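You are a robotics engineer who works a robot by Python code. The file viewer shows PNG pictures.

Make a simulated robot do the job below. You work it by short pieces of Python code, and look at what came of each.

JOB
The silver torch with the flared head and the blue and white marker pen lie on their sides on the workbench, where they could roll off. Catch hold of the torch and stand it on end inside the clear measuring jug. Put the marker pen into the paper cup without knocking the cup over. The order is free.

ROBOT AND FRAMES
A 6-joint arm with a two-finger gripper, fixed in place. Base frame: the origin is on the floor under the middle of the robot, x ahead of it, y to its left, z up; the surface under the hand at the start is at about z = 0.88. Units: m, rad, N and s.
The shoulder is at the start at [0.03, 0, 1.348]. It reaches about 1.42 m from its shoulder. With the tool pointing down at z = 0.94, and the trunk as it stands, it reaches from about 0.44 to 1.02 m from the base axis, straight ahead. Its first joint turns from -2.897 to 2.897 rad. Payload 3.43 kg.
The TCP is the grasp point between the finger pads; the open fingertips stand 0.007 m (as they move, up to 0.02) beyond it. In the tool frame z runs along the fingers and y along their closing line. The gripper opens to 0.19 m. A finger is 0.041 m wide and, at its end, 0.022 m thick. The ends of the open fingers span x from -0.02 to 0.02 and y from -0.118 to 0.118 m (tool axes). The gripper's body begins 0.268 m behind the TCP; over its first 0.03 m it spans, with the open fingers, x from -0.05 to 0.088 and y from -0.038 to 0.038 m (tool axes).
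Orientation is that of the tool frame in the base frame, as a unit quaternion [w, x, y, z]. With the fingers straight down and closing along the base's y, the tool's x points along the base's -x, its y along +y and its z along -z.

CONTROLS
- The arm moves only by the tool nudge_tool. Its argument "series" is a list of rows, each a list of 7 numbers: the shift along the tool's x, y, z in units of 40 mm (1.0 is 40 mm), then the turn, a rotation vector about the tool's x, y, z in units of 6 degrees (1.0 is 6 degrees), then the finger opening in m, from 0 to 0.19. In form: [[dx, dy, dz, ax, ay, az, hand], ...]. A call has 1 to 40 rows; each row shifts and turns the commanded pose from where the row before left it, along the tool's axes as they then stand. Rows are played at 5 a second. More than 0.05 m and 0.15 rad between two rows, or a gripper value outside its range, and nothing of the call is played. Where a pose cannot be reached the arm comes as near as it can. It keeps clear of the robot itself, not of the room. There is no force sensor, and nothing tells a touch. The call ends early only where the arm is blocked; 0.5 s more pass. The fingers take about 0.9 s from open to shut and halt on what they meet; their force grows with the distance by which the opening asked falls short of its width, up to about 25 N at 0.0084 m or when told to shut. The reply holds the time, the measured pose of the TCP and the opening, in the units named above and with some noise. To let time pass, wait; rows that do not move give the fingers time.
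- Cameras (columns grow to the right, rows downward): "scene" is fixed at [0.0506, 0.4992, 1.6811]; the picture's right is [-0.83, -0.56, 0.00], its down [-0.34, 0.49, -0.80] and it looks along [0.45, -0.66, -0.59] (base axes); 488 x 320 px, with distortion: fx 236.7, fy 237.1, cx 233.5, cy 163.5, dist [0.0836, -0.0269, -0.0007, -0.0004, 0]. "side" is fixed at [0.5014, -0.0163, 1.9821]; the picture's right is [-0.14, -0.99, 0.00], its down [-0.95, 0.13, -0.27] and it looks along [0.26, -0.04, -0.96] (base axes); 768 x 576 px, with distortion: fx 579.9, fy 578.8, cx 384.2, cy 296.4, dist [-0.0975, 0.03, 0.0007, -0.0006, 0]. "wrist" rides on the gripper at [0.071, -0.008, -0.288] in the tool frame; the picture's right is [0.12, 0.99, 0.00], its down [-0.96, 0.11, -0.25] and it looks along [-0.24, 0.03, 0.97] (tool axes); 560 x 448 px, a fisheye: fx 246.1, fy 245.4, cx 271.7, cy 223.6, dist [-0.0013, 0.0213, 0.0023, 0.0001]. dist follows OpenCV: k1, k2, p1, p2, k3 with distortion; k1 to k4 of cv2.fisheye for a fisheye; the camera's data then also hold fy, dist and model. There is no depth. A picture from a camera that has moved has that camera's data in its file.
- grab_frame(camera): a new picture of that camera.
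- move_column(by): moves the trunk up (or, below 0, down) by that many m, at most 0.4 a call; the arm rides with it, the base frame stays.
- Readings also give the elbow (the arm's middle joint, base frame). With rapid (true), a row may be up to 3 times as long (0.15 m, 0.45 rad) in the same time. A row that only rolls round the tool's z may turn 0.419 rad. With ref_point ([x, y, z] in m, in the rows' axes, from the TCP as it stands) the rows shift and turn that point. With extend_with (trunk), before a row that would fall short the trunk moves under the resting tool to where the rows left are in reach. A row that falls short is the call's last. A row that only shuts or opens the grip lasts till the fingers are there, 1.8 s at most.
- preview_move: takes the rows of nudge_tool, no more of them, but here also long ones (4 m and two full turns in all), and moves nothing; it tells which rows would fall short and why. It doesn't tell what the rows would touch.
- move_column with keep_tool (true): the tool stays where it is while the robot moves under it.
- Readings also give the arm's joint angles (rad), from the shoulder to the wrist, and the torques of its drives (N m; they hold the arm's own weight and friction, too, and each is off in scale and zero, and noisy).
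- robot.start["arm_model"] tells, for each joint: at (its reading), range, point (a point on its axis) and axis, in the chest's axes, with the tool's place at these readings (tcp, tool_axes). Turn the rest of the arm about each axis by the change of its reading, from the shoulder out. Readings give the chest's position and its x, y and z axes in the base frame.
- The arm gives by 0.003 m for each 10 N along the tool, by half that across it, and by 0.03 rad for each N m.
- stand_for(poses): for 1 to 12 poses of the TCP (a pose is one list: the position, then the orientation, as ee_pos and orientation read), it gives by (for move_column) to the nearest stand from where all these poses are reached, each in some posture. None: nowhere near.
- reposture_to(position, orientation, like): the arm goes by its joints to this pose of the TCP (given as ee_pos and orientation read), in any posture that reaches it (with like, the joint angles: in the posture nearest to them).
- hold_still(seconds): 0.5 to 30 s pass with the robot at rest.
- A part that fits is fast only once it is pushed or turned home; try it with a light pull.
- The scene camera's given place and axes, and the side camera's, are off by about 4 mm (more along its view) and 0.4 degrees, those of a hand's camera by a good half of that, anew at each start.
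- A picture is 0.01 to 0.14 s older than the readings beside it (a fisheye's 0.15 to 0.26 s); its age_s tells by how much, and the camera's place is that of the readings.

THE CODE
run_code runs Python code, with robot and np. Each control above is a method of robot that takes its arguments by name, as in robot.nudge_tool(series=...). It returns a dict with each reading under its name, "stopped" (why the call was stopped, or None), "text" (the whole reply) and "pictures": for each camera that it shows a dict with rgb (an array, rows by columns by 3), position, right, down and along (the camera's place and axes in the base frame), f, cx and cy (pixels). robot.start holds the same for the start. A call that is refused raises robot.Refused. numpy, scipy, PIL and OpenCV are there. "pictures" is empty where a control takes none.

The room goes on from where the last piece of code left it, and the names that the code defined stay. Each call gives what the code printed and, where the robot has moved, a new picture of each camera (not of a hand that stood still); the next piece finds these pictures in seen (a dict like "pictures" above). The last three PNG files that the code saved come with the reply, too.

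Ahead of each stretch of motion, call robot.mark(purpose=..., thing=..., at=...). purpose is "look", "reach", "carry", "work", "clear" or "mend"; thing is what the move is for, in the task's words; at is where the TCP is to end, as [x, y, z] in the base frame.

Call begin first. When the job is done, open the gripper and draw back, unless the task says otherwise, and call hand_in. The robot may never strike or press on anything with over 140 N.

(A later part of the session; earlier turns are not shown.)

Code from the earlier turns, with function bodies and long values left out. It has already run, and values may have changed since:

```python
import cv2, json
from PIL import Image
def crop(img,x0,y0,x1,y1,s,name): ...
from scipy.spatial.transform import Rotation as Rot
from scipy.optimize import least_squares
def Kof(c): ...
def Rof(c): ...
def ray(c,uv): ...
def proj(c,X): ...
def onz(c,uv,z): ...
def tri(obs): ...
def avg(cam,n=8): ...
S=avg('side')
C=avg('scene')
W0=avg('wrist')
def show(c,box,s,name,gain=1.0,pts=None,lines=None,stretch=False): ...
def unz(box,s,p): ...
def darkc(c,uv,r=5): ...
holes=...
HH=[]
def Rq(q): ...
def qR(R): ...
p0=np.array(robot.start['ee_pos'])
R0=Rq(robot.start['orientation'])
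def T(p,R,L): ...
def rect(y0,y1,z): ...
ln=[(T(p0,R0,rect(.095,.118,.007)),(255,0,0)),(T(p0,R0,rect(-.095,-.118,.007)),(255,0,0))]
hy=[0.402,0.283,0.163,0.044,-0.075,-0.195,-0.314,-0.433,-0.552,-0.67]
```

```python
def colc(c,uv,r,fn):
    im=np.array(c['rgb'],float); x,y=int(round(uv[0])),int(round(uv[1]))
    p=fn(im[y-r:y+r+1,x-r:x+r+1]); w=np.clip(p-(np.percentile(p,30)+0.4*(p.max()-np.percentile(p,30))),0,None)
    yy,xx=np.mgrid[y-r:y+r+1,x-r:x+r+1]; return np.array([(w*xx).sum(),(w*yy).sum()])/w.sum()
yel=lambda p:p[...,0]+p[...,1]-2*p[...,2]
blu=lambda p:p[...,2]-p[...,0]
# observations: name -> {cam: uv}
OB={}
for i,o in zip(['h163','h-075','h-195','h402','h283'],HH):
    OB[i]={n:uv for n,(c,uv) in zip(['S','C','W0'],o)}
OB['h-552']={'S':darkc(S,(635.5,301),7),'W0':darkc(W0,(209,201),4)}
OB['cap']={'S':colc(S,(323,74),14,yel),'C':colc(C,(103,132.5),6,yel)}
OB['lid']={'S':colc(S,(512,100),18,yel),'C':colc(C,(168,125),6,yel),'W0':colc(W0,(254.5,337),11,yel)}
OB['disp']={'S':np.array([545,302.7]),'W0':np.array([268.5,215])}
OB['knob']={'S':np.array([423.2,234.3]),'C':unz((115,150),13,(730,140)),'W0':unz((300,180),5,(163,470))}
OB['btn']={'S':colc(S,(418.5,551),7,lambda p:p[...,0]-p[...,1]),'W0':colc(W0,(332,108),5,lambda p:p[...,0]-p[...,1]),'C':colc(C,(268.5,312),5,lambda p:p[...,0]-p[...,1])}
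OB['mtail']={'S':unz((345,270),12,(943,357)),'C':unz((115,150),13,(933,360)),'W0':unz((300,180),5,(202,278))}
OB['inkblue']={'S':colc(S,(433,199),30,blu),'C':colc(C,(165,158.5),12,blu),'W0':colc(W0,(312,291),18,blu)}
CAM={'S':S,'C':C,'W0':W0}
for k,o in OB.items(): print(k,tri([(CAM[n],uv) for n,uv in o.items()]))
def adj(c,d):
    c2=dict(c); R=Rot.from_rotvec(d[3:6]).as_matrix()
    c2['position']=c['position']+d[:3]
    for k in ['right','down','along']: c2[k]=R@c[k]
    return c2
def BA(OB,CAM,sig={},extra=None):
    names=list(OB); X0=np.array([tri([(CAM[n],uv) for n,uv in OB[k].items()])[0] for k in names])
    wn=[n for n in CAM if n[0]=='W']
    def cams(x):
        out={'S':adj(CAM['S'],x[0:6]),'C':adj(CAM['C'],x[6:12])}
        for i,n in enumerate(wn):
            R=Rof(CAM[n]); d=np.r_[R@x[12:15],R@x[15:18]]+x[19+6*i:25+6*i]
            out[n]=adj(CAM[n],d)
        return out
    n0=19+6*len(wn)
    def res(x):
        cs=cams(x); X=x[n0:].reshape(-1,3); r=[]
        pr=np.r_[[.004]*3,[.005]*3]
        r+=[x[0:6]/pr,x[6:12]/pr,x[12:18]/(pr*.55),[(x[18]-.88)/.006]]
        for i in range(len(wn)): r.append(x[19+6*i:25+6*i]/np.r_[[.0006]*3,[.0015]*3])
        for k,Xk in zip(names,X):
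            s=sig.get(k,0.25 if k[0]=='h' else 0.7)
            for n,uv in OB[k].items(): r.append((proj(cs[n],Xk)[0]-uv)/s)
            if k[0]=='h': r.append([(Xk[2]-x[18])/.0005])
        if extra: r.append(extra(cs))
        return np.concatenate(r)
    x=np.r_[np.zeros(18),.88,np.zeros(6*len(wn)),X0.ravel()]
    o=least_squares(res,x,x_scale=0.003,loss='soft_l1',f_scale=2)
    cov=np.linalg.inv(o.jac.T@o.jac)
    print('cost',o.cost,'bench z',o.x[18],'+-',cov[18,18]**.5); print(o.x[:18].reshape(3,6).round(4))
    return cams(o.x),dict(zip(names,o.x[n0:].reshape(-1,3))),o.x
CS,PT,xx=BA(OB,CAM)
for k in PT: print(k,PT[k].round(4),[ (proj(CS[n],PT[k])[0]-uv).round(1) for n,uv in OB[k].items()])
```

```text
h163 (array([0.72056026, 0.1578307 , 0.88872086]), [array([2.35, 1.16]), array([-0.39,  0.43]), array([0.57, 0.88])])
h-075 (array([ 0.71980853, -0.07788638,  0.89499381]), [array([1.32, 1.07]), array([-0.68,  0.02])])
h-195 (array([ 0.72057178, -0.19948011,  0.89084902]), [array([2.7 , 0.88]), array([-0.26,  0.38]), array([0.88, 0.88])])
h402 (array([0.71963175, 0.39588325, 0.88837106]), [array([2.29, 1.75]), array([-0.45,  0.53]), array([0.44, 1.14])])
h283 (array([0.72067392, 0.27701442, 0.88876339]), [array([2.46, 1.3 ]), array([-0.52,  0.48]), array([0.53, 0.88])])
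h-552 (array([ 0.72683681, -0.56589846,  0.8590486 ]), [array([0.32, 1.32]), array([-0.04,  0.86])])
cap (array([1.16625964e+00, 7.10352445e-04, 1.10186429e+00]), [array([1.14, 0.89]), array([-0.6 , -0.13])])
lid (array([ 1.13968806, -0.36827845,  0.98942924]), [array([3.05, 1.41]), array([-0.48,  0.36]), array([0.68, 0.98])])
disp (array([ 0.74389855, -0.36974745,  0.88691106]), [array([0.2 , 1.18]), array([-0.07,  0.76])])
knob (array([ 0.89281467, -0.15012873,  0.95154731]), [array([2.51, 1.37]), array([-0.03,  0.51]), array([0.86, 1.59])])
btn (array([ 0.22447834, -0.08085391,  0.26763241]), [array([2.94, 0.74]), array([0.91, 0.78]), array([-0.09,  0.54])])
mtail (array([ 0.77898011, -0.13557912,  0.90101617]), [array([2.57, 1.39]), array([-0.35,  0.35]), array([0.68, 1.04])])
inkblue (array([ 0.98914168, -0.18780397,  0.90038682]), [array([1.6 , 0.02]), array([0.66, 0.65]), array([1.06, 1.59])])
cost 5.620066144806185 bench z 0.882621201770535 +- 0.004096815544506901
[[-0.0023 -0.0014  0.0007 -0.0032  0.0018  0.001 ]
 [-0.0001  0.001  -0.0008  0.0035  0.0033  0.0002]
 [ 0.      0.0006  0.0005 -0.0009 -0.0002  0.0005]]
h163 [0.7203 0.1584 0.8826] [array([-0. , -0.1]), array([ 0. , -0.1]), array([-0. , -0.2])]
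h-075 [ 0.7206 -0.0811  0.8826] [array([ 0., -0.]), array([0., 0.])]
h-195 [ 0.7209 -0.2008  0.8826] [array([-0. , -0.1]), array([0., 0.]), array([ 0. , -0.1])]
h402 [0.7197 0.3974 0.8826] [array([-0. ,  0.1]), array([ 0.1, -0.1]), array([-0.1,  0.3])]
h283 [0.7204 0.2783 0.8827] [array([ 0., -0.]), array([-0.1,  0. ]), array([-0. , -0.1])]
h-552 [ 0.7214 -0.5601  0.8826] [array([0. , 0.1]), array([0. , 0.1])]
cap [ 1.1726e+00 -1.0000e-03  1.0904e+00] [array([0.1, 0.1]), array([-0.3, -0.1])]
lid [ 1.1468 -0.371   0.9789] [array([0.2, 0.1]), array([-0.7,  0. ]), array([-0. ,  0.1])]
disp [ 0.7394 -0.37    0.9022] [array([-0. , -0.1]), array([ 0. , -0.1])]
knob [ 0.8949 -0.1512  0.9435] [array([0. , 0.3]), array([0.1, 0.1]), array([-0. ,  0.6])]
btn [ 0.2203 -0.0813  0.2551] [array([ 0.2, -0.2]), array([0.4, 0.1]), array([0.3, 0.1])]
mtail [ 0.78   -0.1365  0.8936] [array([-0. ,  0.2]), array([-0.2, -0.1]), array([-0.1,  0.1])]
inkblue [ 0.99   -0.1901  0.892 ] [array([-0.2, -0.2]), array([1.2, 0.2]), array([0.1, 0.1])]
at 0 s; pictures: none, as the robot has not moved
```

```python
S2,C2,W2=CS['S'],CS['C'],CS['W0']; ZB=PT['h163'][2]
def circ(x,y,z,r,n=72):
    t=np.linspace(0,2*np.pi,n); return np.c_[x+r*np.cos(t),y+r*np.sin(t),np.full(n,z)]
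def fitc(obs,x0,fixz=None):
    def res(p):
        z=fixz if fixz is not None else p[2]; r=[]
        for c,uvs in obs:
            for uv in uvs:
                X=onz(c,uv,z); r.append(np.hypot(*(X[:2]-p[:2]))-p[3])
        r.append(1e-4*(p[2]-x0[2])); return np.array(r)
    o=least_squares(res,x0); return o.x.round(4),np.abs(o.fun).max().round(4)
U=lambda box,s,L:[unz(box,s,p) for p in L]
cupS=U((290,170),12,[(178,465),(470,193),(762,465),(480,738),(262,275),(680,275),(255,655),(690,645)])
cupC=U((115,150),13,[(110,235),(290,138),(382,190),(200,152),(200,295),(300,278),(365,228),(140,180)])
print('cup rim',fitc([(S2,cupS),(C2,cupC)],[.94,.02,1.0,.04]))
cupbS=U((290,170),12,[(520,905),(430,885),(640,865),(695,800)])
cupbC=U((115,150),13,[(290,490),(245,475),(350,475),(398,428)])
print('cup base',fitc([(S2,cupbS),(C2,cupbC)],[.94,.02,ZB,.03],ZB))
jbS=U((130,280),9,[(598,610),(790,425),(970,610),(780,797),(655,475),(915,480),(915,742),(650,742)])
jbC=U((75,190),14,[(468,745),(640,578),(780,660),(740,585),(530,640),(490,805)])
print('jug ring',fitc([(S2,jbS),(C2,jbC)],[.74,.28,ZB,.04]),fitc([(S2,jbS)],[.74,.28,ZB,.04],ZB+.003))
jrS=U((130,280),9,[(545,175),(418,220),(289,395),(270,500),(707,733),(780,680),(868,540),(885,475),(680,185),(335,665),(440,745)])
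jrC=U((75,190),14,[(200,420),(250,310),(380,215),(260,535),(400,530),(560,465),(690,345)])
print('jug rim',fitc([(S2,jrS),(C2,jrC)],[.74,.28,1.02,.055]))
for z in [1.0,1.01,1.02,1.03,1.04]: print(z,fitc([(S2,jrS)],[.74,.28,1.02,.055],z))
# torch, marker
tb=(260,265)
for nm,p,z in [('headL',(108,305),.022),('headR',(285,140),.022),('head2L',(215,435),.022),('head2R',(405,270),.022),('neckL',(340,530),.018),('neckR',(475,410),.018),('tailL',(735,965),.015),('tailR',(855,862),.015),('bodyL',(600,805),.016),('bodyR',(722,690),.016),('sw',(437,542),.035)]:
    print(nm,onz(S2,unz(tb,11,p),ZB+z).round(4))
mb=(345,270)
for nm,p in [('cap',(142,228)),('tail',(970,360)),('wT',(680,258)),('wB',(665,362)),('cT',(400,212)),('cB',(385,320)),('j',(440,273))]:
    print(nm,onz(S2,unz(mb,12,p),ZB+.009).round(4))
```

```text
cup rim (array([0.9529, 0.0207, 0.99  , 0.0465]), np.float64(0.0028))
cup base (array([0.9506, 0.0206, 0.8826, 0.0299]), np.float64(0.0018))
jug ring (array([0.7418, 0.2726, 0.8825, 0.0403]), np.float64(0.0021)) (array([0.7412, 0.2719, 0.8826, 0.0405]), np.float64(0.0016))
jug rim (array([0.7434, 0.2727, 1.0262, 0.0583]), np.float64(0.0041))
1.0 (array([0.7496, 0.2801, 1.02  , 0.0599]), np.float64(0.0014))
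1.01 (array([0.7471, 0.2771, 1.02  , 0.0593]), np.float64(0.0014))
1.02 (array([0.7445, 0.274 , 1.02  , 0.0587]), np.float64(0.0013))
1.03 (array([0.742 , 0.271 , 1.02  , 0.0581]), np.float64(0.0013))
1.04 (array([0.7394, 0.268 , 1.02  , 0.0575]), np.float64(0.0013))
headL [0.8316 0.1576 0.9046]
headR [0.8578 0.1238 0.9046]
head2L [0.8054 0.1409 0.9046]
head2R [0.8309 0.1049 0.9046]
neckL [0.7864 0.1212 0.9006]
neckR [0.8049 0.0956 0.9006]
tailL [0.7011 0.0614 0.8976]
tailR [0.7163 0.0388 0.8976]
bodyL [0.732  0.0814 0.8986]
bodyR [0.7494 0.0582 0.8986]
sw [0.7776 0.1026 0.9176]
cap [ 0.8201 -0.0105  0.8916]
tail [ 0.7798 -0.141   0.8916]
wT [ 0.8032 -0.0968  0.8916]
wB [ 0.7861 -0.0918  0.8916]
cT [ 0.8171 -0.0526  0.8916]
cB [ 0.7993 -0.0477  0.8916]
j [ 0.806  -0.0576  0.8916]
at 0 s; pictures: none, as the robot has not moved
```

```python
def rectxz(y,z0,z1,w=.0205): return [[-w,y,z0],[w,y,z0],[w,y,z1],[-w,y,z1],[-w,y,z0]]
ln=[(T(p0,R0,rectxz(.095,-.033,.007)),(255,0,0)),(T(p0,R0,rectxz(-.095,-.033,.007)),(255,0,0))]
S2['rgb']=avg('side',16)['rgb']; C2['rgb']=avg('scene',16)['rgb']
show(S2,(715,230,768,305),14,'a.png',gain=2.6,lines=ln)
show(C2,(205,60,260,100),20,'b.png',gain=2.6,lines=ln)
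show(S2,(545,255,620,325),14,'c.png',gain=2.2,lines=ln)
```

```text
at 0 s; pictures: a.png, b.png, c.png
```

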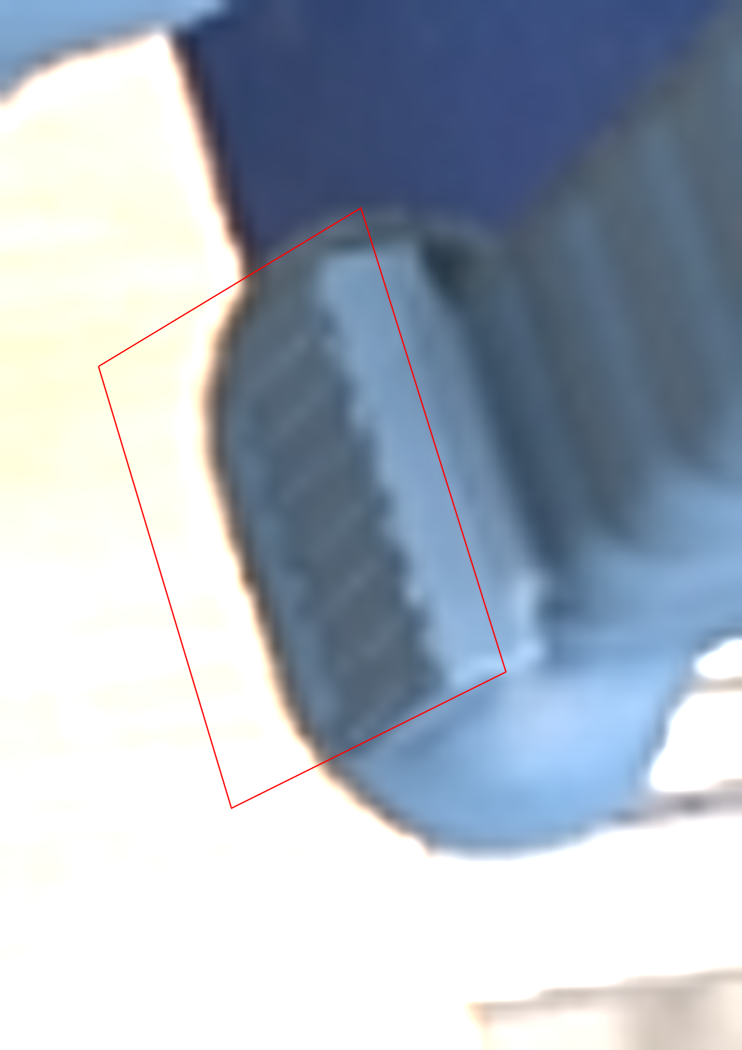

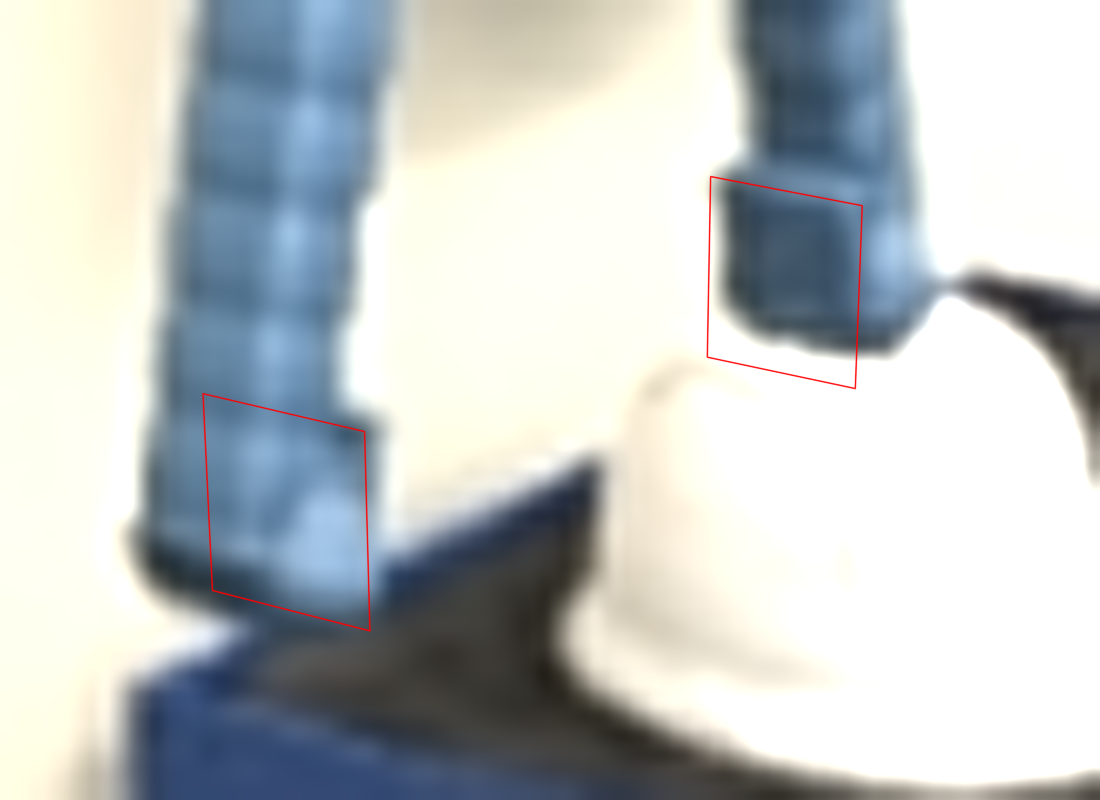

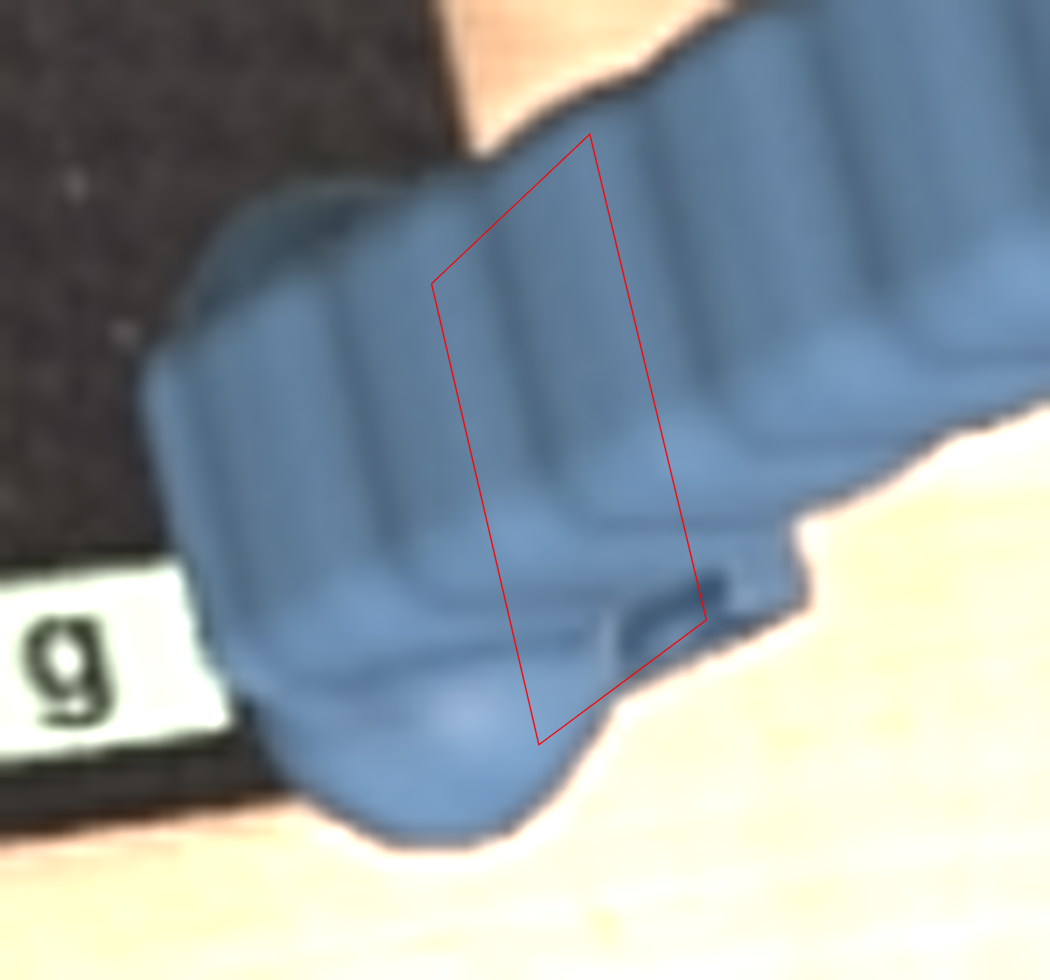

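```python
AM=robot.start['arm_model']; chest=np.array(robot.start['chest position'])
at=np.array(AM['at']); ax=np.array(AM['axis']); pt=np.array(AM['point']); rng=np.array(AM['range'])
print(np.array(AM['tool_axes']))
def fk(q,ch=None):
    ch=chest if ch is None else ch
    R=np.eye(3);t=np.zeros(3);J=[]
    for i in range(7):
        J.append(R@pt[i]+t+ch)
        if i==2: continue
        Ri=Rot.from_rotvec(ax[i]/np.linalg.norm(ax[i])*(q[i]-at[i])).as_matrix()
        t=R@(pt[i]-Ri@pt[i])+t; R=R@Ri
    return R@np.array(AM['tcp'])+t+ch, R@np.array(AM['tool_axes']).T, J
def ik(p,R,q0):
    idx=[0,1,3,4,5,6]
    def f(x):
        q=np.zeros(7);q[idx]=x; pp,RR,_=fk(q)
        return np.r_[pp-p,0.3*Rot.from_matrix(RR@R.T).as_rotvec()]
    o=least_squares(f,np.array(q0)[idx]); q=np.zeros(7);q[idx]=o.x
    return q,np.linalg.norm(o.fun)
def toolR(az,th,camtop):
    # fingers point toward azimuth az, th degrees off straight down; camtop: camera on the side toward az when upright / on top when tilted
    a=np.array([np.cos(np.radians(az)),np.sin(np.radians(az)),0]); e=np.array([0,0,1.]); t=np.radians(th)
    z=-e*np.cos(t)+a*np.sin(t); x=(a*np.cos(t)+e*np.sin(t))*(1 if camtop else -1)
    return np.c_[x,np.cross(z,x),z]
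from scipy.spatial.transform import Slerp
def check(way,q=None,n=8):
    q=at.copy() if q is None else q
    for (pa,Ra),(pb,Rb) in zip(way[:-1],way[1:]):
        sl=Slerp([0,1],Rot.from_matrix([Ra,Rb])); Q=[];E=0
        for s in np.linspace(0,1,n+1)[1:]:
            q,e=ik(np.array(pa)*(1-s)+np.array(pb)*s,sl(s).as_matrix(),q); Q.append(q);E=max(E,e)
        Q=np.array(Q); print(np.round(pb,3),'q',q.round(2),'err',round(E,4),'min|q6|',np.abs(Q[:,5]).min().round(2),'margin',np.minimum(Q-rng[:,0],rng[:,1]-Q)[:,[0,1,3,4,5,6]].min().round(2),'turn',np.degrees(Rot.from_matrix(Ra.T@Rb).magnitude()).round(),'elbow',fk(q)[2][3].round(2))
    return q
for ct in [False,True]:
    print('camtop',ct)
    way=[(p0,R0),([.82,-.008,1.0],toolR(72.8,0,ct)),([.82,-.008,.904],toolR(72.8,0,ct)),([.83,-.008,1.0],toolR(72.8,0,ct)),
     ([.96,.03,1.15],toolR(45,70,ct)),([.96,.03,1.02],toolR(45,70,ct)),([.87,-.02,1.08],toolR(40,70,ct)),([.70,.045,.98],toolR(33.7,70,ct)),([.725,.06,.91],toolR(33.7,70,ct)),
     ([.725,.06,1.0],toolR(33.7,70,ct)),([.742,.272,1.2],toolR(33.7,-20,ct)),([.742,.272,1.02],toolR(33.7,-20,ct))]
    check(way)
```

```text
[[-1.e+00  4.e-04 -7.e-04]
 [ 4.e-04  1.e+00 -1.e-04]
 [ 7.e-04 -1.e-04 -1.e+00]]
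camtop False
[ 0.82  -0.008  1.   ] q [ 0.01  0.85  0.    1.52  0.    0.77 -1.28] err 0.0 min|q6| 0.77 margin 0.83 turn 73.0 elbow [ 0.49 -0.01  1.69]
[ 0.82  -0.008  0.904] q [ 0.01  0.97  0.    1.53  0.    0.65 -1.28] err 0.0 min|q6| 0.65 margin 1.04 turn 0.0 elbow [ 0.53 -0.01  1.64]
[ 0.83  -0.008  1.   ] q [ 0.01  0.86  0.    1.49  0.    0.79 -1.28] err 0.0 min|q6| 0.66 margin 1.04 turn 0.0 elbow [ 0.49 -0.01  1.69]
[0.96 0.03 1.15] q [ 0.36  0.91  0.    1.8   1.81  1.08 -2.69] err 0.0 min|q6| 0.65 margin 0.31 turn 75.0 elbow [ 0.48 -0.17  1.66]
[0.96 0.03 1.02] q [ 0.36  1.11  0.    1.74  1.88  1.12 -2.85] err 0.0 min|q6| 1.08 margin 0.16 turn 0.0 elbow [ 0.53 -0.19  1.56]
[ 0.87 -0.02  1.08] q [ 0.46  0.96  0.    2.03  1.92  1.16 -2.98] err 0.0 min|q6| 1.12 margin 0.02 turn 5.0 elbow [ 0.47 -0.22  1.64]
[0.7   0.045 0.98 ] q [ 0.46  1.18  0.    2.44  2.19  1.49 -3.56] err 0.0 min|q6| 1.19 margin -0.55 turn 6.0 elbow [ 0.52 -0.24  1.52]
[0.725 0.06  0.91 ] q [ 0.4   1.31  0.    2.32  2.24  1.51 -3.54] err 0.0 min|q6| 1.49 margin -0.55 turn 0.0 elbow [ 0.55 -0.22  1.45]
[0.725 0.06  1.   ] q [ 0.4   1.13  0.    2.43  2.24  1.47 -3.49] err 0.0 min|q6| 1.47 margin -0.53 turn 0.0 elbow [ 0.52 -0.21  1.55]
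[0.742 0.272 1.2  ] q [-0.4   0.9   0.    0.95 -0.06  1.63 -0.18] err 0.0 min|q6| 0.22 margin -0.33 turn 90.0 elbow [0.47 0.18 1.67]
[0.742 0.272 1.02 ] q [-0.4   1.04  0.    1.1  -0.06  1.35 -0.16] err 0.0 min|q6| 1.35 margin 0.41 turn 0.0 elbow [0.5 0.2 1.6]
camtop True
[ 0.82  -0.008  1.   ] q [0.01 0.85 0.   1.52 0.   0.77 1.86] err 0.0 min|q6| 0.77 margin 0.83 turn 107.0 elbow [ 0.49 -0.01  1.69]
[ 0.82  -0.008  0.904] q [0.01 0.97 0.   1.53 0.   0.65 1.86] err 0.0 min|q6| 0.65 margin 1.04 turn 0.0 elbow [ 0.53 -0.01  1.64]
[ 0.83  -0.008  1.   ] q [0.01 0.86 0.   1.49 0.   0.79 1.86] err 0.0 min|q6| 0.66 margin 1.04 turn 0.0 elbow [ 0.49 -0.01  1.69]
[0.96 0.03 1.15] q [0.36 0.91 0.   1.8  1.81 1.08 0.45] err 0.0 min|q6| 0.65 margin 0.76 turn 75.0 elbow [ 0.48 -0.17  1.66]
[0.96 0.03 1.02] q [0.36 1.11 0.   1.74 1.88 1.12 0.3 ] err 0.0 min|q6| 1.08 margin 0.77 turn 0.0 elbow [ 0.53 -0.19  1.56]
[ 0.87 -0.02  1.08] q [0.46 0.96 0.   2.03 1.92 1.16 0.16] err 0.0 min|q6| 1.12 margin 0.54 turn 5.0 elbow [ 0.47 -0.22  1.64]
[0.7   0.045 0.98 ] q [ 0.46  1.18  0.    2.44  2.19  1.49 -0.41] err 0.0 min|q6| 1.19 margin 0.12 turn 6.0 elbow [ 0.52 -0.24  1.52]
[0.725 0.06  0.91 ] q [ 0.4   1.31  0.    2.32  2.24  1.51 -0.4 ] err 0.0 min|q6| 1.49 margin 0.14 turn 0.0 elbow [ 0.55 -0.22  1.45]
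[0.725 0.06  1.   ] q [ 0.4   1.13  0.    2.43  2.24  1.47 -0.35] err 0.0 min|q6| 1.47 margin 0.13 turn 0.0 elbow [ 0.52 -0.21  1.55]
[0.742 0.272 1.2  ] q [-0.4   0.91  0.    0.95 -0.06  1.63  2.96] err 0.0 min|q6| 0.22 margin 0.04 turn 90.0 elbow [0.47 0.18 1.67]
[0.742 0.272 1.02 ] q [-0.4   1.04  0.    1.09 -0.06  1.35  2.98] err 0.0 min|q6| 1.35 margin 0.02 turn 0.0 elbow [0.5 0.2 1.6]
at 0 s; pictures: none, as the robot has not moved
```

```python
CMD={'p':p0.copy(),'R':toolR(0,0,False),'g':0.19}
print(np.degrees(Rot.from_matrix(CMD['R'].T@R0).as_rotvec()))
def bez(P,s):
    P=[np.array(p,float) for p in P]
    while len(P)>1: P=[a*(1-s)+b*s for a,b in zip(P[:-1],P[1:])]
    return P[0]
def ss(s,a=0,b=1):
    t=np.clip((s-a)/(b-a),0,1); return t*t*(3-2*t)
def sample(fn,v=0.042,w=0.13,rin=3,rout=4,nmin=3):
    # fn(s)->(p,R,g); rows spaced by effort, eased at both ends
    s=np.linspace(0,1,401); Z=[fn(a) for a in s]
    d=np.array([max(np.linalg.norm(b[0]-a[0])/v,Rot.from_matrix(a[1].T@b[1]).magnitude()/w) for a,b in zip(Z[:-1],Z[1:])])
    cum=np.r_[0,np.cumsum(d+1e-9)]
    n=nmin
    while True:
        k=np.arange(n); sp=np.minimum(1,np.minimum((k+.7)/max(rin,.7),(n-k-.4)/max(rout,.6)))
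        if sp.sum()>=cum[-1]: break
        n+=1
    return [fn(a) for a in np.interp(np.cumsum(sp)/sp.sum()*cum[-1],cum,s)]
def torows(poses):
    p,R=CMD['p'],CMD['R']; rows=[]
    for pp,RR,g in poses:
        rows.append([float(a) for a in np.r_[R.T@(pp-p)/.04,np.degrees(Rot.from_matrix(R.T@RR).as_rotvec())/6,g]]); p,R=pp,RR
    return rows
def jcheck(poses,q):
    Q=[np.array(q)]
    for p,R,g in poses:
        q,e=ik(p,R,Q[-1]); Q.append(q)
        if e>1e-3: print('ik err',e,p)
    Q=np.array(Q); print('n',len(poses),'qend',Q[-1].round(2),'max dq',np.abs(np.diff(Q,axis=0)).max(0).round(2),'min|q6|',np.abs(Q[:,5]).min().round(2),'margin',np.minimum(Q-rng[:,0],rng[:,1]-Q)[:,[0,1,3,4,5,6]].min().round(2)); return Q
LAST=robot.start
def go(poses):
    global LAST
    r=robot.nudge_tool(series=torows(poses)); LAST=r
    CMD['p'],CMD['R'],CMD['g']=np.array(poses[-1][0]),poses[-1][1],poses[-1][2]
    print(r['text']); print('stopped',r['stopped'],'pos err mm',((np.array(r['ee_pos'])-CMD['p'])*1e3).round(1),'rot err deg',np.degrees(Rot.from_matrix(Rq(r['orientation'])@CMD['R'].T).as_rotvec()).round(2))
    return r
mcap=np.array([0.8201,-0.0105,ZB+.009]); mtail=np.array([0.7798,-0.141,ZB+.009]); ma=(mcap-mtail)/np.linalg.norm(mcap-mtail); maz=np.degrees(np.arctan2(ma[1],ma[0]))
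pre=np.r_[(mcap+0.001*ma)[:2],0.965]
f1=lambda s:(bez([p0,[pre[0],pre[1],1.12],pre],s),toolR(180+(maz-180)*min(1,s/0.8),0,True),0.19+(0.052-0.19)*ss(s,0.05,0.6))
path1=sample(f1); jcheck(path1,at); print(robot.preview_move(series=torows(path1))['text'])
# torch carry options
qg=ik(np.array([.725,.06,.91]),toolR(33.7,65,True),[0.4,1.31,0,2.32,2.24,1.51,-.4])[0]; print(qg)
for azf in [50,70,90,110]:
    f=lambda s:(bez([[.725,.06,.91],[.725,.06,1.15],[.73,.12,1.22],[.742,.272,1.21]],s),toolR(33.7+(azf-33.7)*ss(s,0.1,0.7),65-90*ss(s,0.1,0.95),True),0)
    print(azf,end=' '); jcheck(sample(f),qg)
```

```text
[-0.11459152  0.          0.        ]
n 20 qend [0.01 0.89 0.   1.53 0.   0.72 1.86] max dq [0.05 0.03 0.   0.03 0.   0.04 0.17] min|q6| 0.72 margin 0.73
every row is in reach
[ 0.36855964  1.23753104  0.          2.34871012  2.29365411  1.41257291
 -0.36350115]
50 n 20 qend [-0.46  0.96  0.    0.85 -0.17  1.74  2.73] max dq [0.07 0.17 0.   0.2  0.48 0.24 0.51] min|q6| 0.43 margin 0.1
70 n 21 qend [-0.52  0.87  0.    1.02 -0.28  1.59  2.48] max dq [0.08 0.16 0.   0.15 0.32 0.2  0.32] min|q6| 0.58 margin 0.11
90 n 22 qend [-0.56  0.78  0.    1.22 -0.37  1.4   2.24] max dq [0.09 0.15 0.   0.11 0.25 0.2  0.24] min|q6| 0.71 margin 0.12
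110 n 24 qend [-0.59  0.68  0.    1.43 -0.46  1.19  2.02] max dq [0.1  0.13 0.   0.09 0.22 0.18 0.19] min|q6| 0.81 margin 0.13
at 0 s; pictures: scene, wrist, side
```

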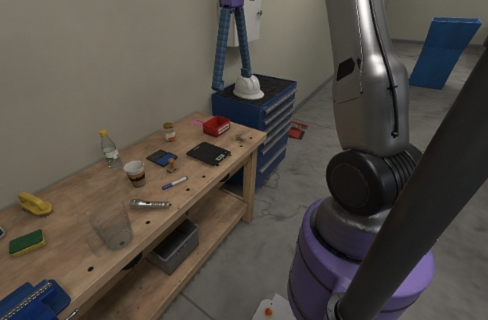

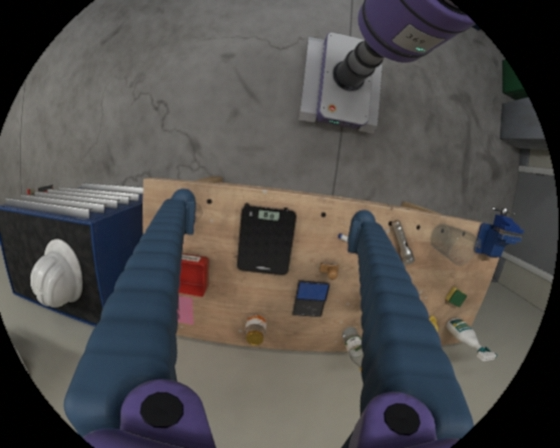

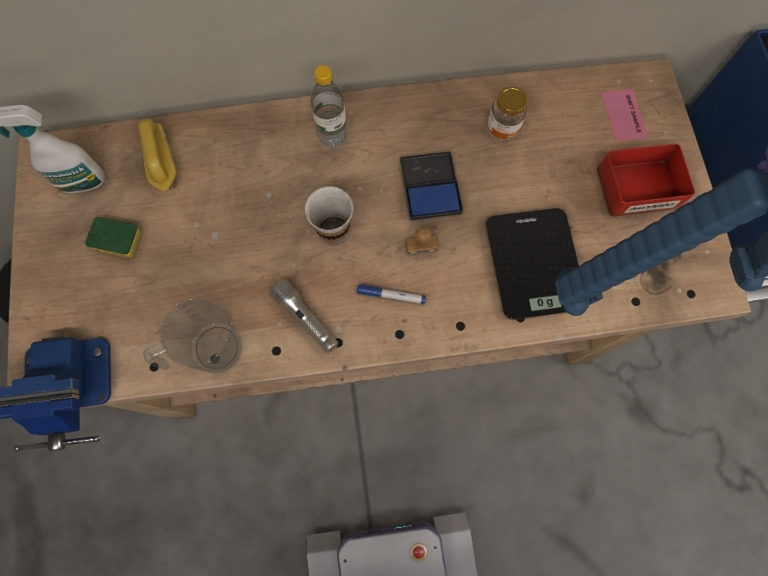

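```python
CMD['R']=R0.copy()
robot.mark(purpose='reach',thing='blue and white marker pen',at=[float(pre[0]),float(pre[1]),0.904])
r=go(path1)
W1=avg('wrist',8)
show(W1,(130,60,430,330),4,'a.png',gain=1.3,lines=[([mtail,mcap],(255,0,0))])
show(W1,(0,0,560,448),2,'b.png',gain=1.3,pts=[(np.array(list(PT.values())),(255,0,0))],lines=[(circ(.9529,.0207,.99,.0465),(0,255,0)),(circ(.742,.272,1.028,.058),(0,255,0))])
```

```text
time_s: 5.2
ee_pos: [0.8204, -0.01, 0.9664]
orientation: [-0.001, 0.805, 0.593, -0.001]
gripper_width: 0.0522
joint angles: [0.014, 0.883, 0.0, 1.529, 0.002, 0.73, 1.855]
joint torques: [3.34, -53.88, 2.6, -10.83, 0.55, 0.08, 0.11]
elbow: [0.5011, -0.0082, 1.6772]
joints allow a turn about the tool's z of: [1.047, -4.887]
trunk travel left (down, up): [-0.325, 0.115]
chest position: [0.0014, -0.0012, 1.3473]
chest axes: [[1.0, -0.0002, -0.0009], [0.0002, 1.0, 0.0], [0.0009, 0.0, 1.0]]
stopped None pos err mm [ 0.  -0.5  1.4] rot err deg [ 0.02  0.16 -0.08]
at 5 s; pictures: scene, wrist, side, a.png, b.png
```

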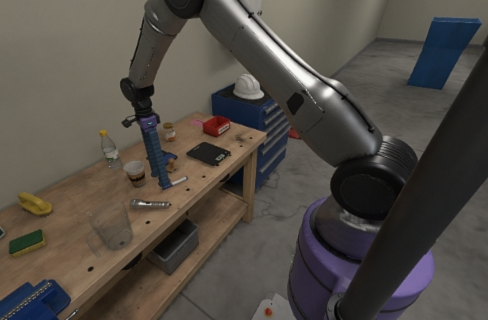

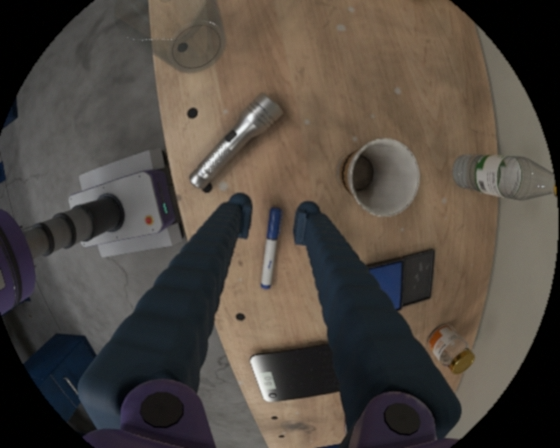

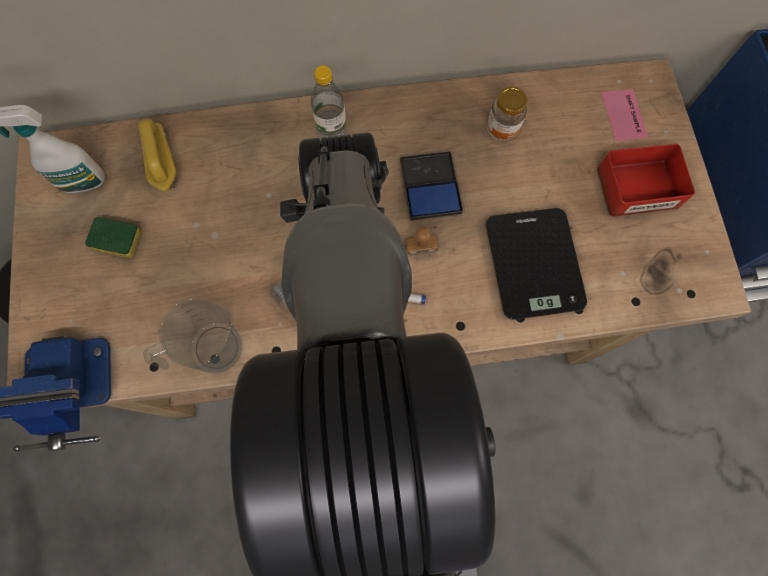

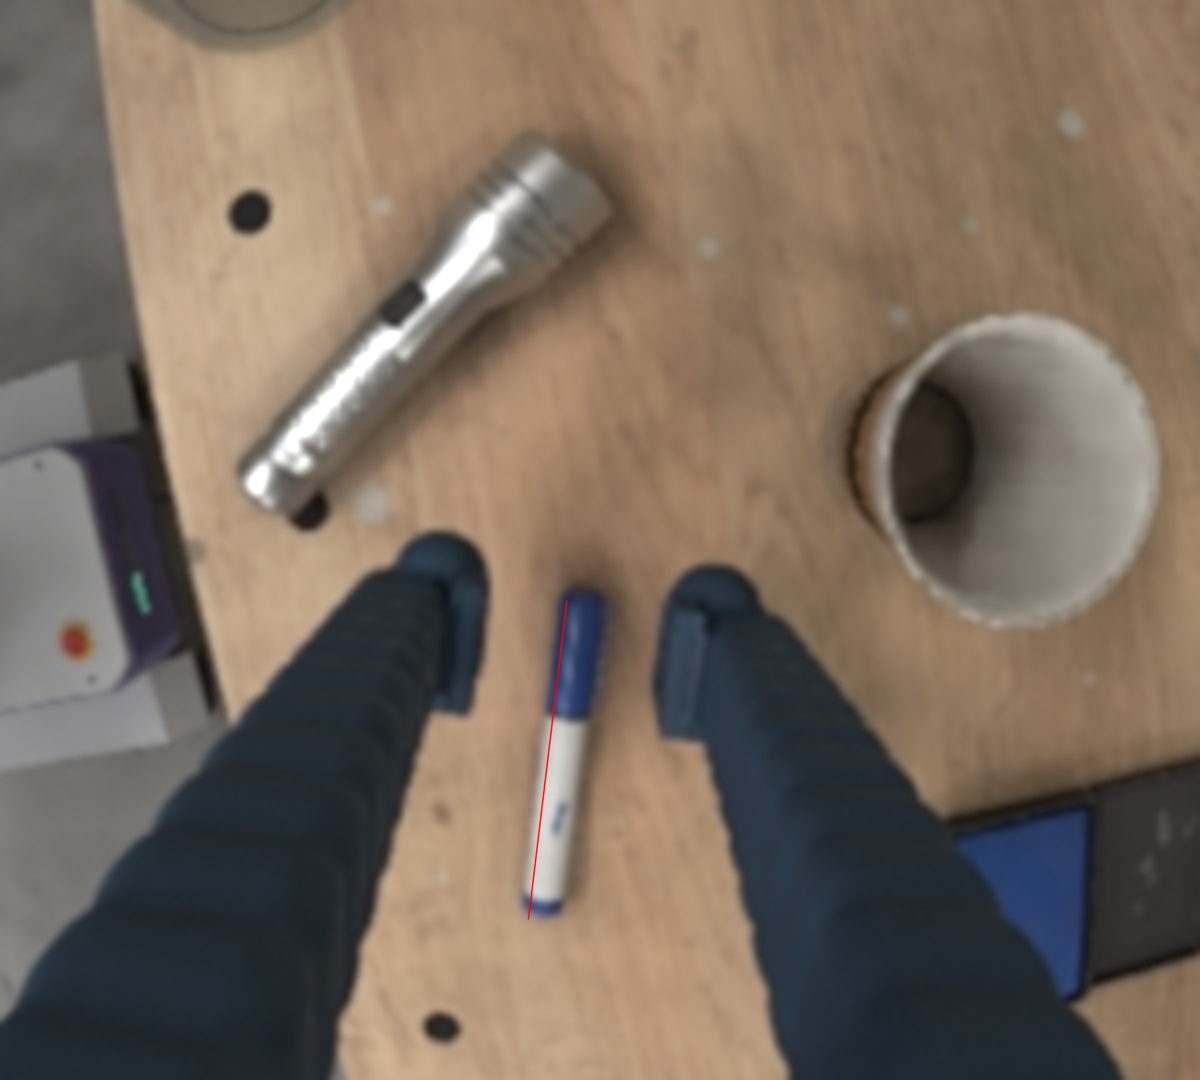

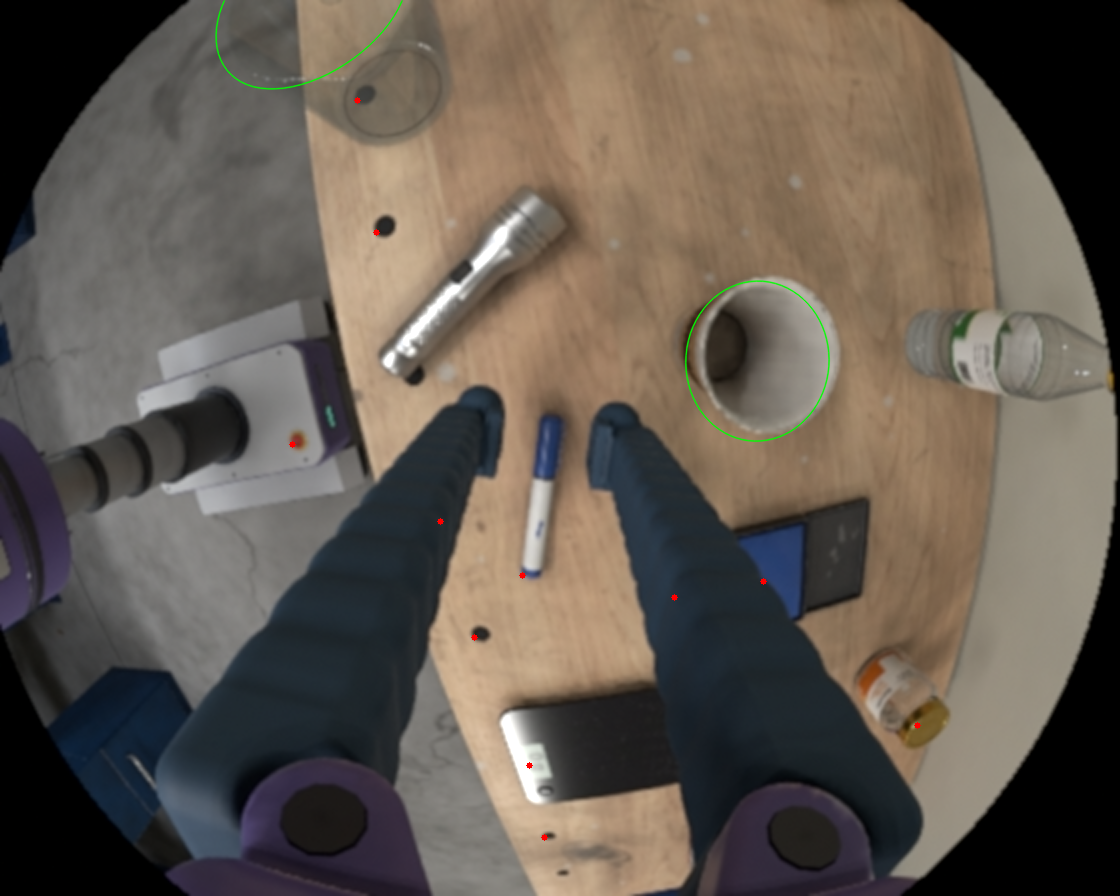

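```python
CAM['W1']=W1
OB['h163']['W1']=darkc(W1,(192,112.5),9); OB['h283']['W1']=darkc(W1,(182.5,47),8); OB['h-075']['W1']=darkc(W1,(240,316.5),8); OB['h-552']['W1']=darkc(W1,(274,417.5),4)
OB['h-670']={'S':darkc(S,(691,294),7),'W1':darkc(W1,(281.5,436),4)}
OB['btn']['W1']=colc(W1,(148.5,220),6,lambda p:p[...,0]-p[...,1])
OB['lid']['W1']=colc(W1,(464,361),14,yel)
gry=lambda p:p[...,2]-0.6*p[...,0]
spots={'hs1':((338.3,329.2),(223,185.7)),'hs2':((293.8,265.3),(306.8,121.5)),'hs3':((268.5,195.3),(397.5,90.7)),'hs4':((214.5,235.2),(340.5,27.5)),'hs5':((279.7,324.3),(225,111.5)),'hs6':((196.2,225.4),(351,9.7))}
for k,(a,b) in spots.items():
    OB[k]={'S':colc(S,a,5,gry),'W1':colc(W1,b,5,gry)}
    print(k,OB[k],tri([(CAM[n],uv) for n,uv in OB[k].items()]))
OB.pop('inkblue',None)
CS,PT,xx=BA(OB,CAM,sig={k:.4 for k in spots})
print(xx[19:31].round(4))
for k in PT: print(k,PT[k].round(4),[ (proj(CS[n],PT[k])[0]-uv).round(1) for n,uv in OB[k].items()])
p1=np.array(LAST['ee_pos']);R1=Rq(LAST['orientation'])
ln=[(T(p1,R1,rectxz(.026,-.017,.02)),(255,0,0)),(T(p1,R1,rectxz(-.026,-.017,.02)),(255,0,0))]
show(CS['W1'],(215,180,335,300),9,'a.png',gain=2,lines=ln)
show(CS['W1'],(180,85,295,200),9,'b.png',gain=1.3)
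show(CS['W1'],(325,125,435,230),10,'c.png',gain=1.5)
```

```text
hs1 {'S': array([338.23570141, 328.87260439]), 'W1': array([222.95680722, 185.90907131])} (array([0.75237855, 0.03859864, 0.87693937]), [array([ 0.43, -0.17]), array([-0.24, -0.52])])
hs2 {'S': array([293.36111111, 265.0216195 ]), 'W1': array([306.62777015, 121.47287703])} (array([0.89911634, 0.11482831, 0.86570461]), [array([0.19, 0.01]), array([-0.01, -0.24])])
hs3 {'S': array([268.19649856, 194.96080481]), 'W1': array([397.24952954,  90.51004737])} (array([1.04843186, 0.14793062, 0.89677922]), [array([ 0.5 , -0.63]), array([-0.84, -0.64])])
hs4 {'S': array([214.15981406, 234.8669552 ]), 'W1': array([340.53136108,  27.37804563])} (array([0.98486152, 0.27040126, 0.87730432]), [array([-0.19, -0.71]), array([-0.85,  0.27])])
hs5 {'S': array([279.26752137, 324.19344729]), 'W1': array([224.90538194, 111.28559028])} (array([0.77755167, 0.15293657, 0.87505798]), [array([0.16, 0.02]), array([ 0. , -0.2])])
hs6 {'S': array([195.58563568, 224.92488304]), 'W1': array([350.80781443,   9.02322573])} (array([1.0118627 , 0.30720178, 0.87932546]), [array([-0.09, -0.77]), array([-0.92,  0.17])])
cost 582.5509662323798 bench z 0.8829676583456679 +- 0.002551724037394309
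[[-0.0004 -0.0034  0.0012 -0.002  -0.0007 -0.0004]
 [ 0.0005  0.001   0.0004  0.0033  0.0002  0.0005]
 [-0.0016  0.0022  0.0015 -0.0032 -0.0004  0.0011]]
[ 0.0001  0.      0.0001  0.0005 -0.0009 -0.0009 -0.0001  0.     -0.0002
  0.0002  0.0004  0.0005]
h163 [0.7255 0.1579 0.883 ] [array([-0.2, -0.1]), array([-0.1,  0.1]), array([ 0. , -0.1]), array([-0. ,  0.2])]
h-075 [ 0.7333 -0.0906  0.8827] [array([ 3.8, -4.5]), array([ 0. , -1.3]), array([-10.4, -53.7])]
h-195 [ 0.7254 -0.2019  0.8831] [array([ 0. , -0.1]), array([0. , 0.3]), array([-0. , -0.1])]
h402 [0.7251 0.397  0.8829] [array([-0.1,  0.1]), array([ 0.1, -0.1]), array([-0. ,  0.3])]
h283 [0.7257 0.2775 0.883 ] [array([ 0.1, -0.1]), array([-0.1,  0.1]), array([-0. , -0.1]), array([-0. , -0.1])]
h-552 [ 0.725  -0.5609  0.883 ] [array([-0. ,  0.2]), array([-0.,  0.]), array([0.2, 0. ])]
cap [ 1.1763 -0.0027  1.0935] [array([-0., -0.]), array([0.1, 0. ])]
lid [ 1.1492 -0.3722  0.9826] [array([0.3, 0.2]), array([-0.4,  0.1]), array([0.1, 0.2]), array([ 0.1, -0.1])]
disp [ 0.7435 -0.371   0.9031] [array([-0. , -0.1]), array([ 0. , -0.1])]
knob [ 0.899  -0.1525  0.9454] [array([0.1, 0.2]), array([0.2, 0.2]), array([0.1, 0.7])]
btn [ 0.2265 -0.0813  0.251 ] [array([ 0.3, -0.4]), array([0.2, 0.1]), array([-0. ,  0.6]), array([-0.5,  0.2])]
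mtail [ 0.7844 -0.1376  0.8952] [array([0. , 0.1]), array([-0.1, -0. ]), array([-0. ,  0.2])]
h-670 [ 0.725  -0.6805  0.883 ] [array([-0. ,  0.1]), array([0.2, 0. ])]
hs1 [0.7515 0.0344 0.8829] [array([-0.4,  0.1]), array([0.1, 0.3])]
hs2 [0.8936 0.1082 0.883 ] [array([-0.3,  0.2]), array([0.1, 0.2])]
hs3 [1.0548 0.1461 0.883 ] [array([-0.2,  0.2]), array([0.1, 0.2])]
hs4 [0.9812 0.2632 0.883 ] [array([-0.1,  0.2]), array([0.2, 0. ])]
hs5 [0.7763 0.1469 0.883 ] [array([-0.2,  0. ]), array([0. , 0.1])]
hs6 [1.0088 0.3005 0.883 ] [array([0. , 0.2]), array([ 0.2, -0. ])]
at 5 s; pictures: a.png, b.png, c.png
```

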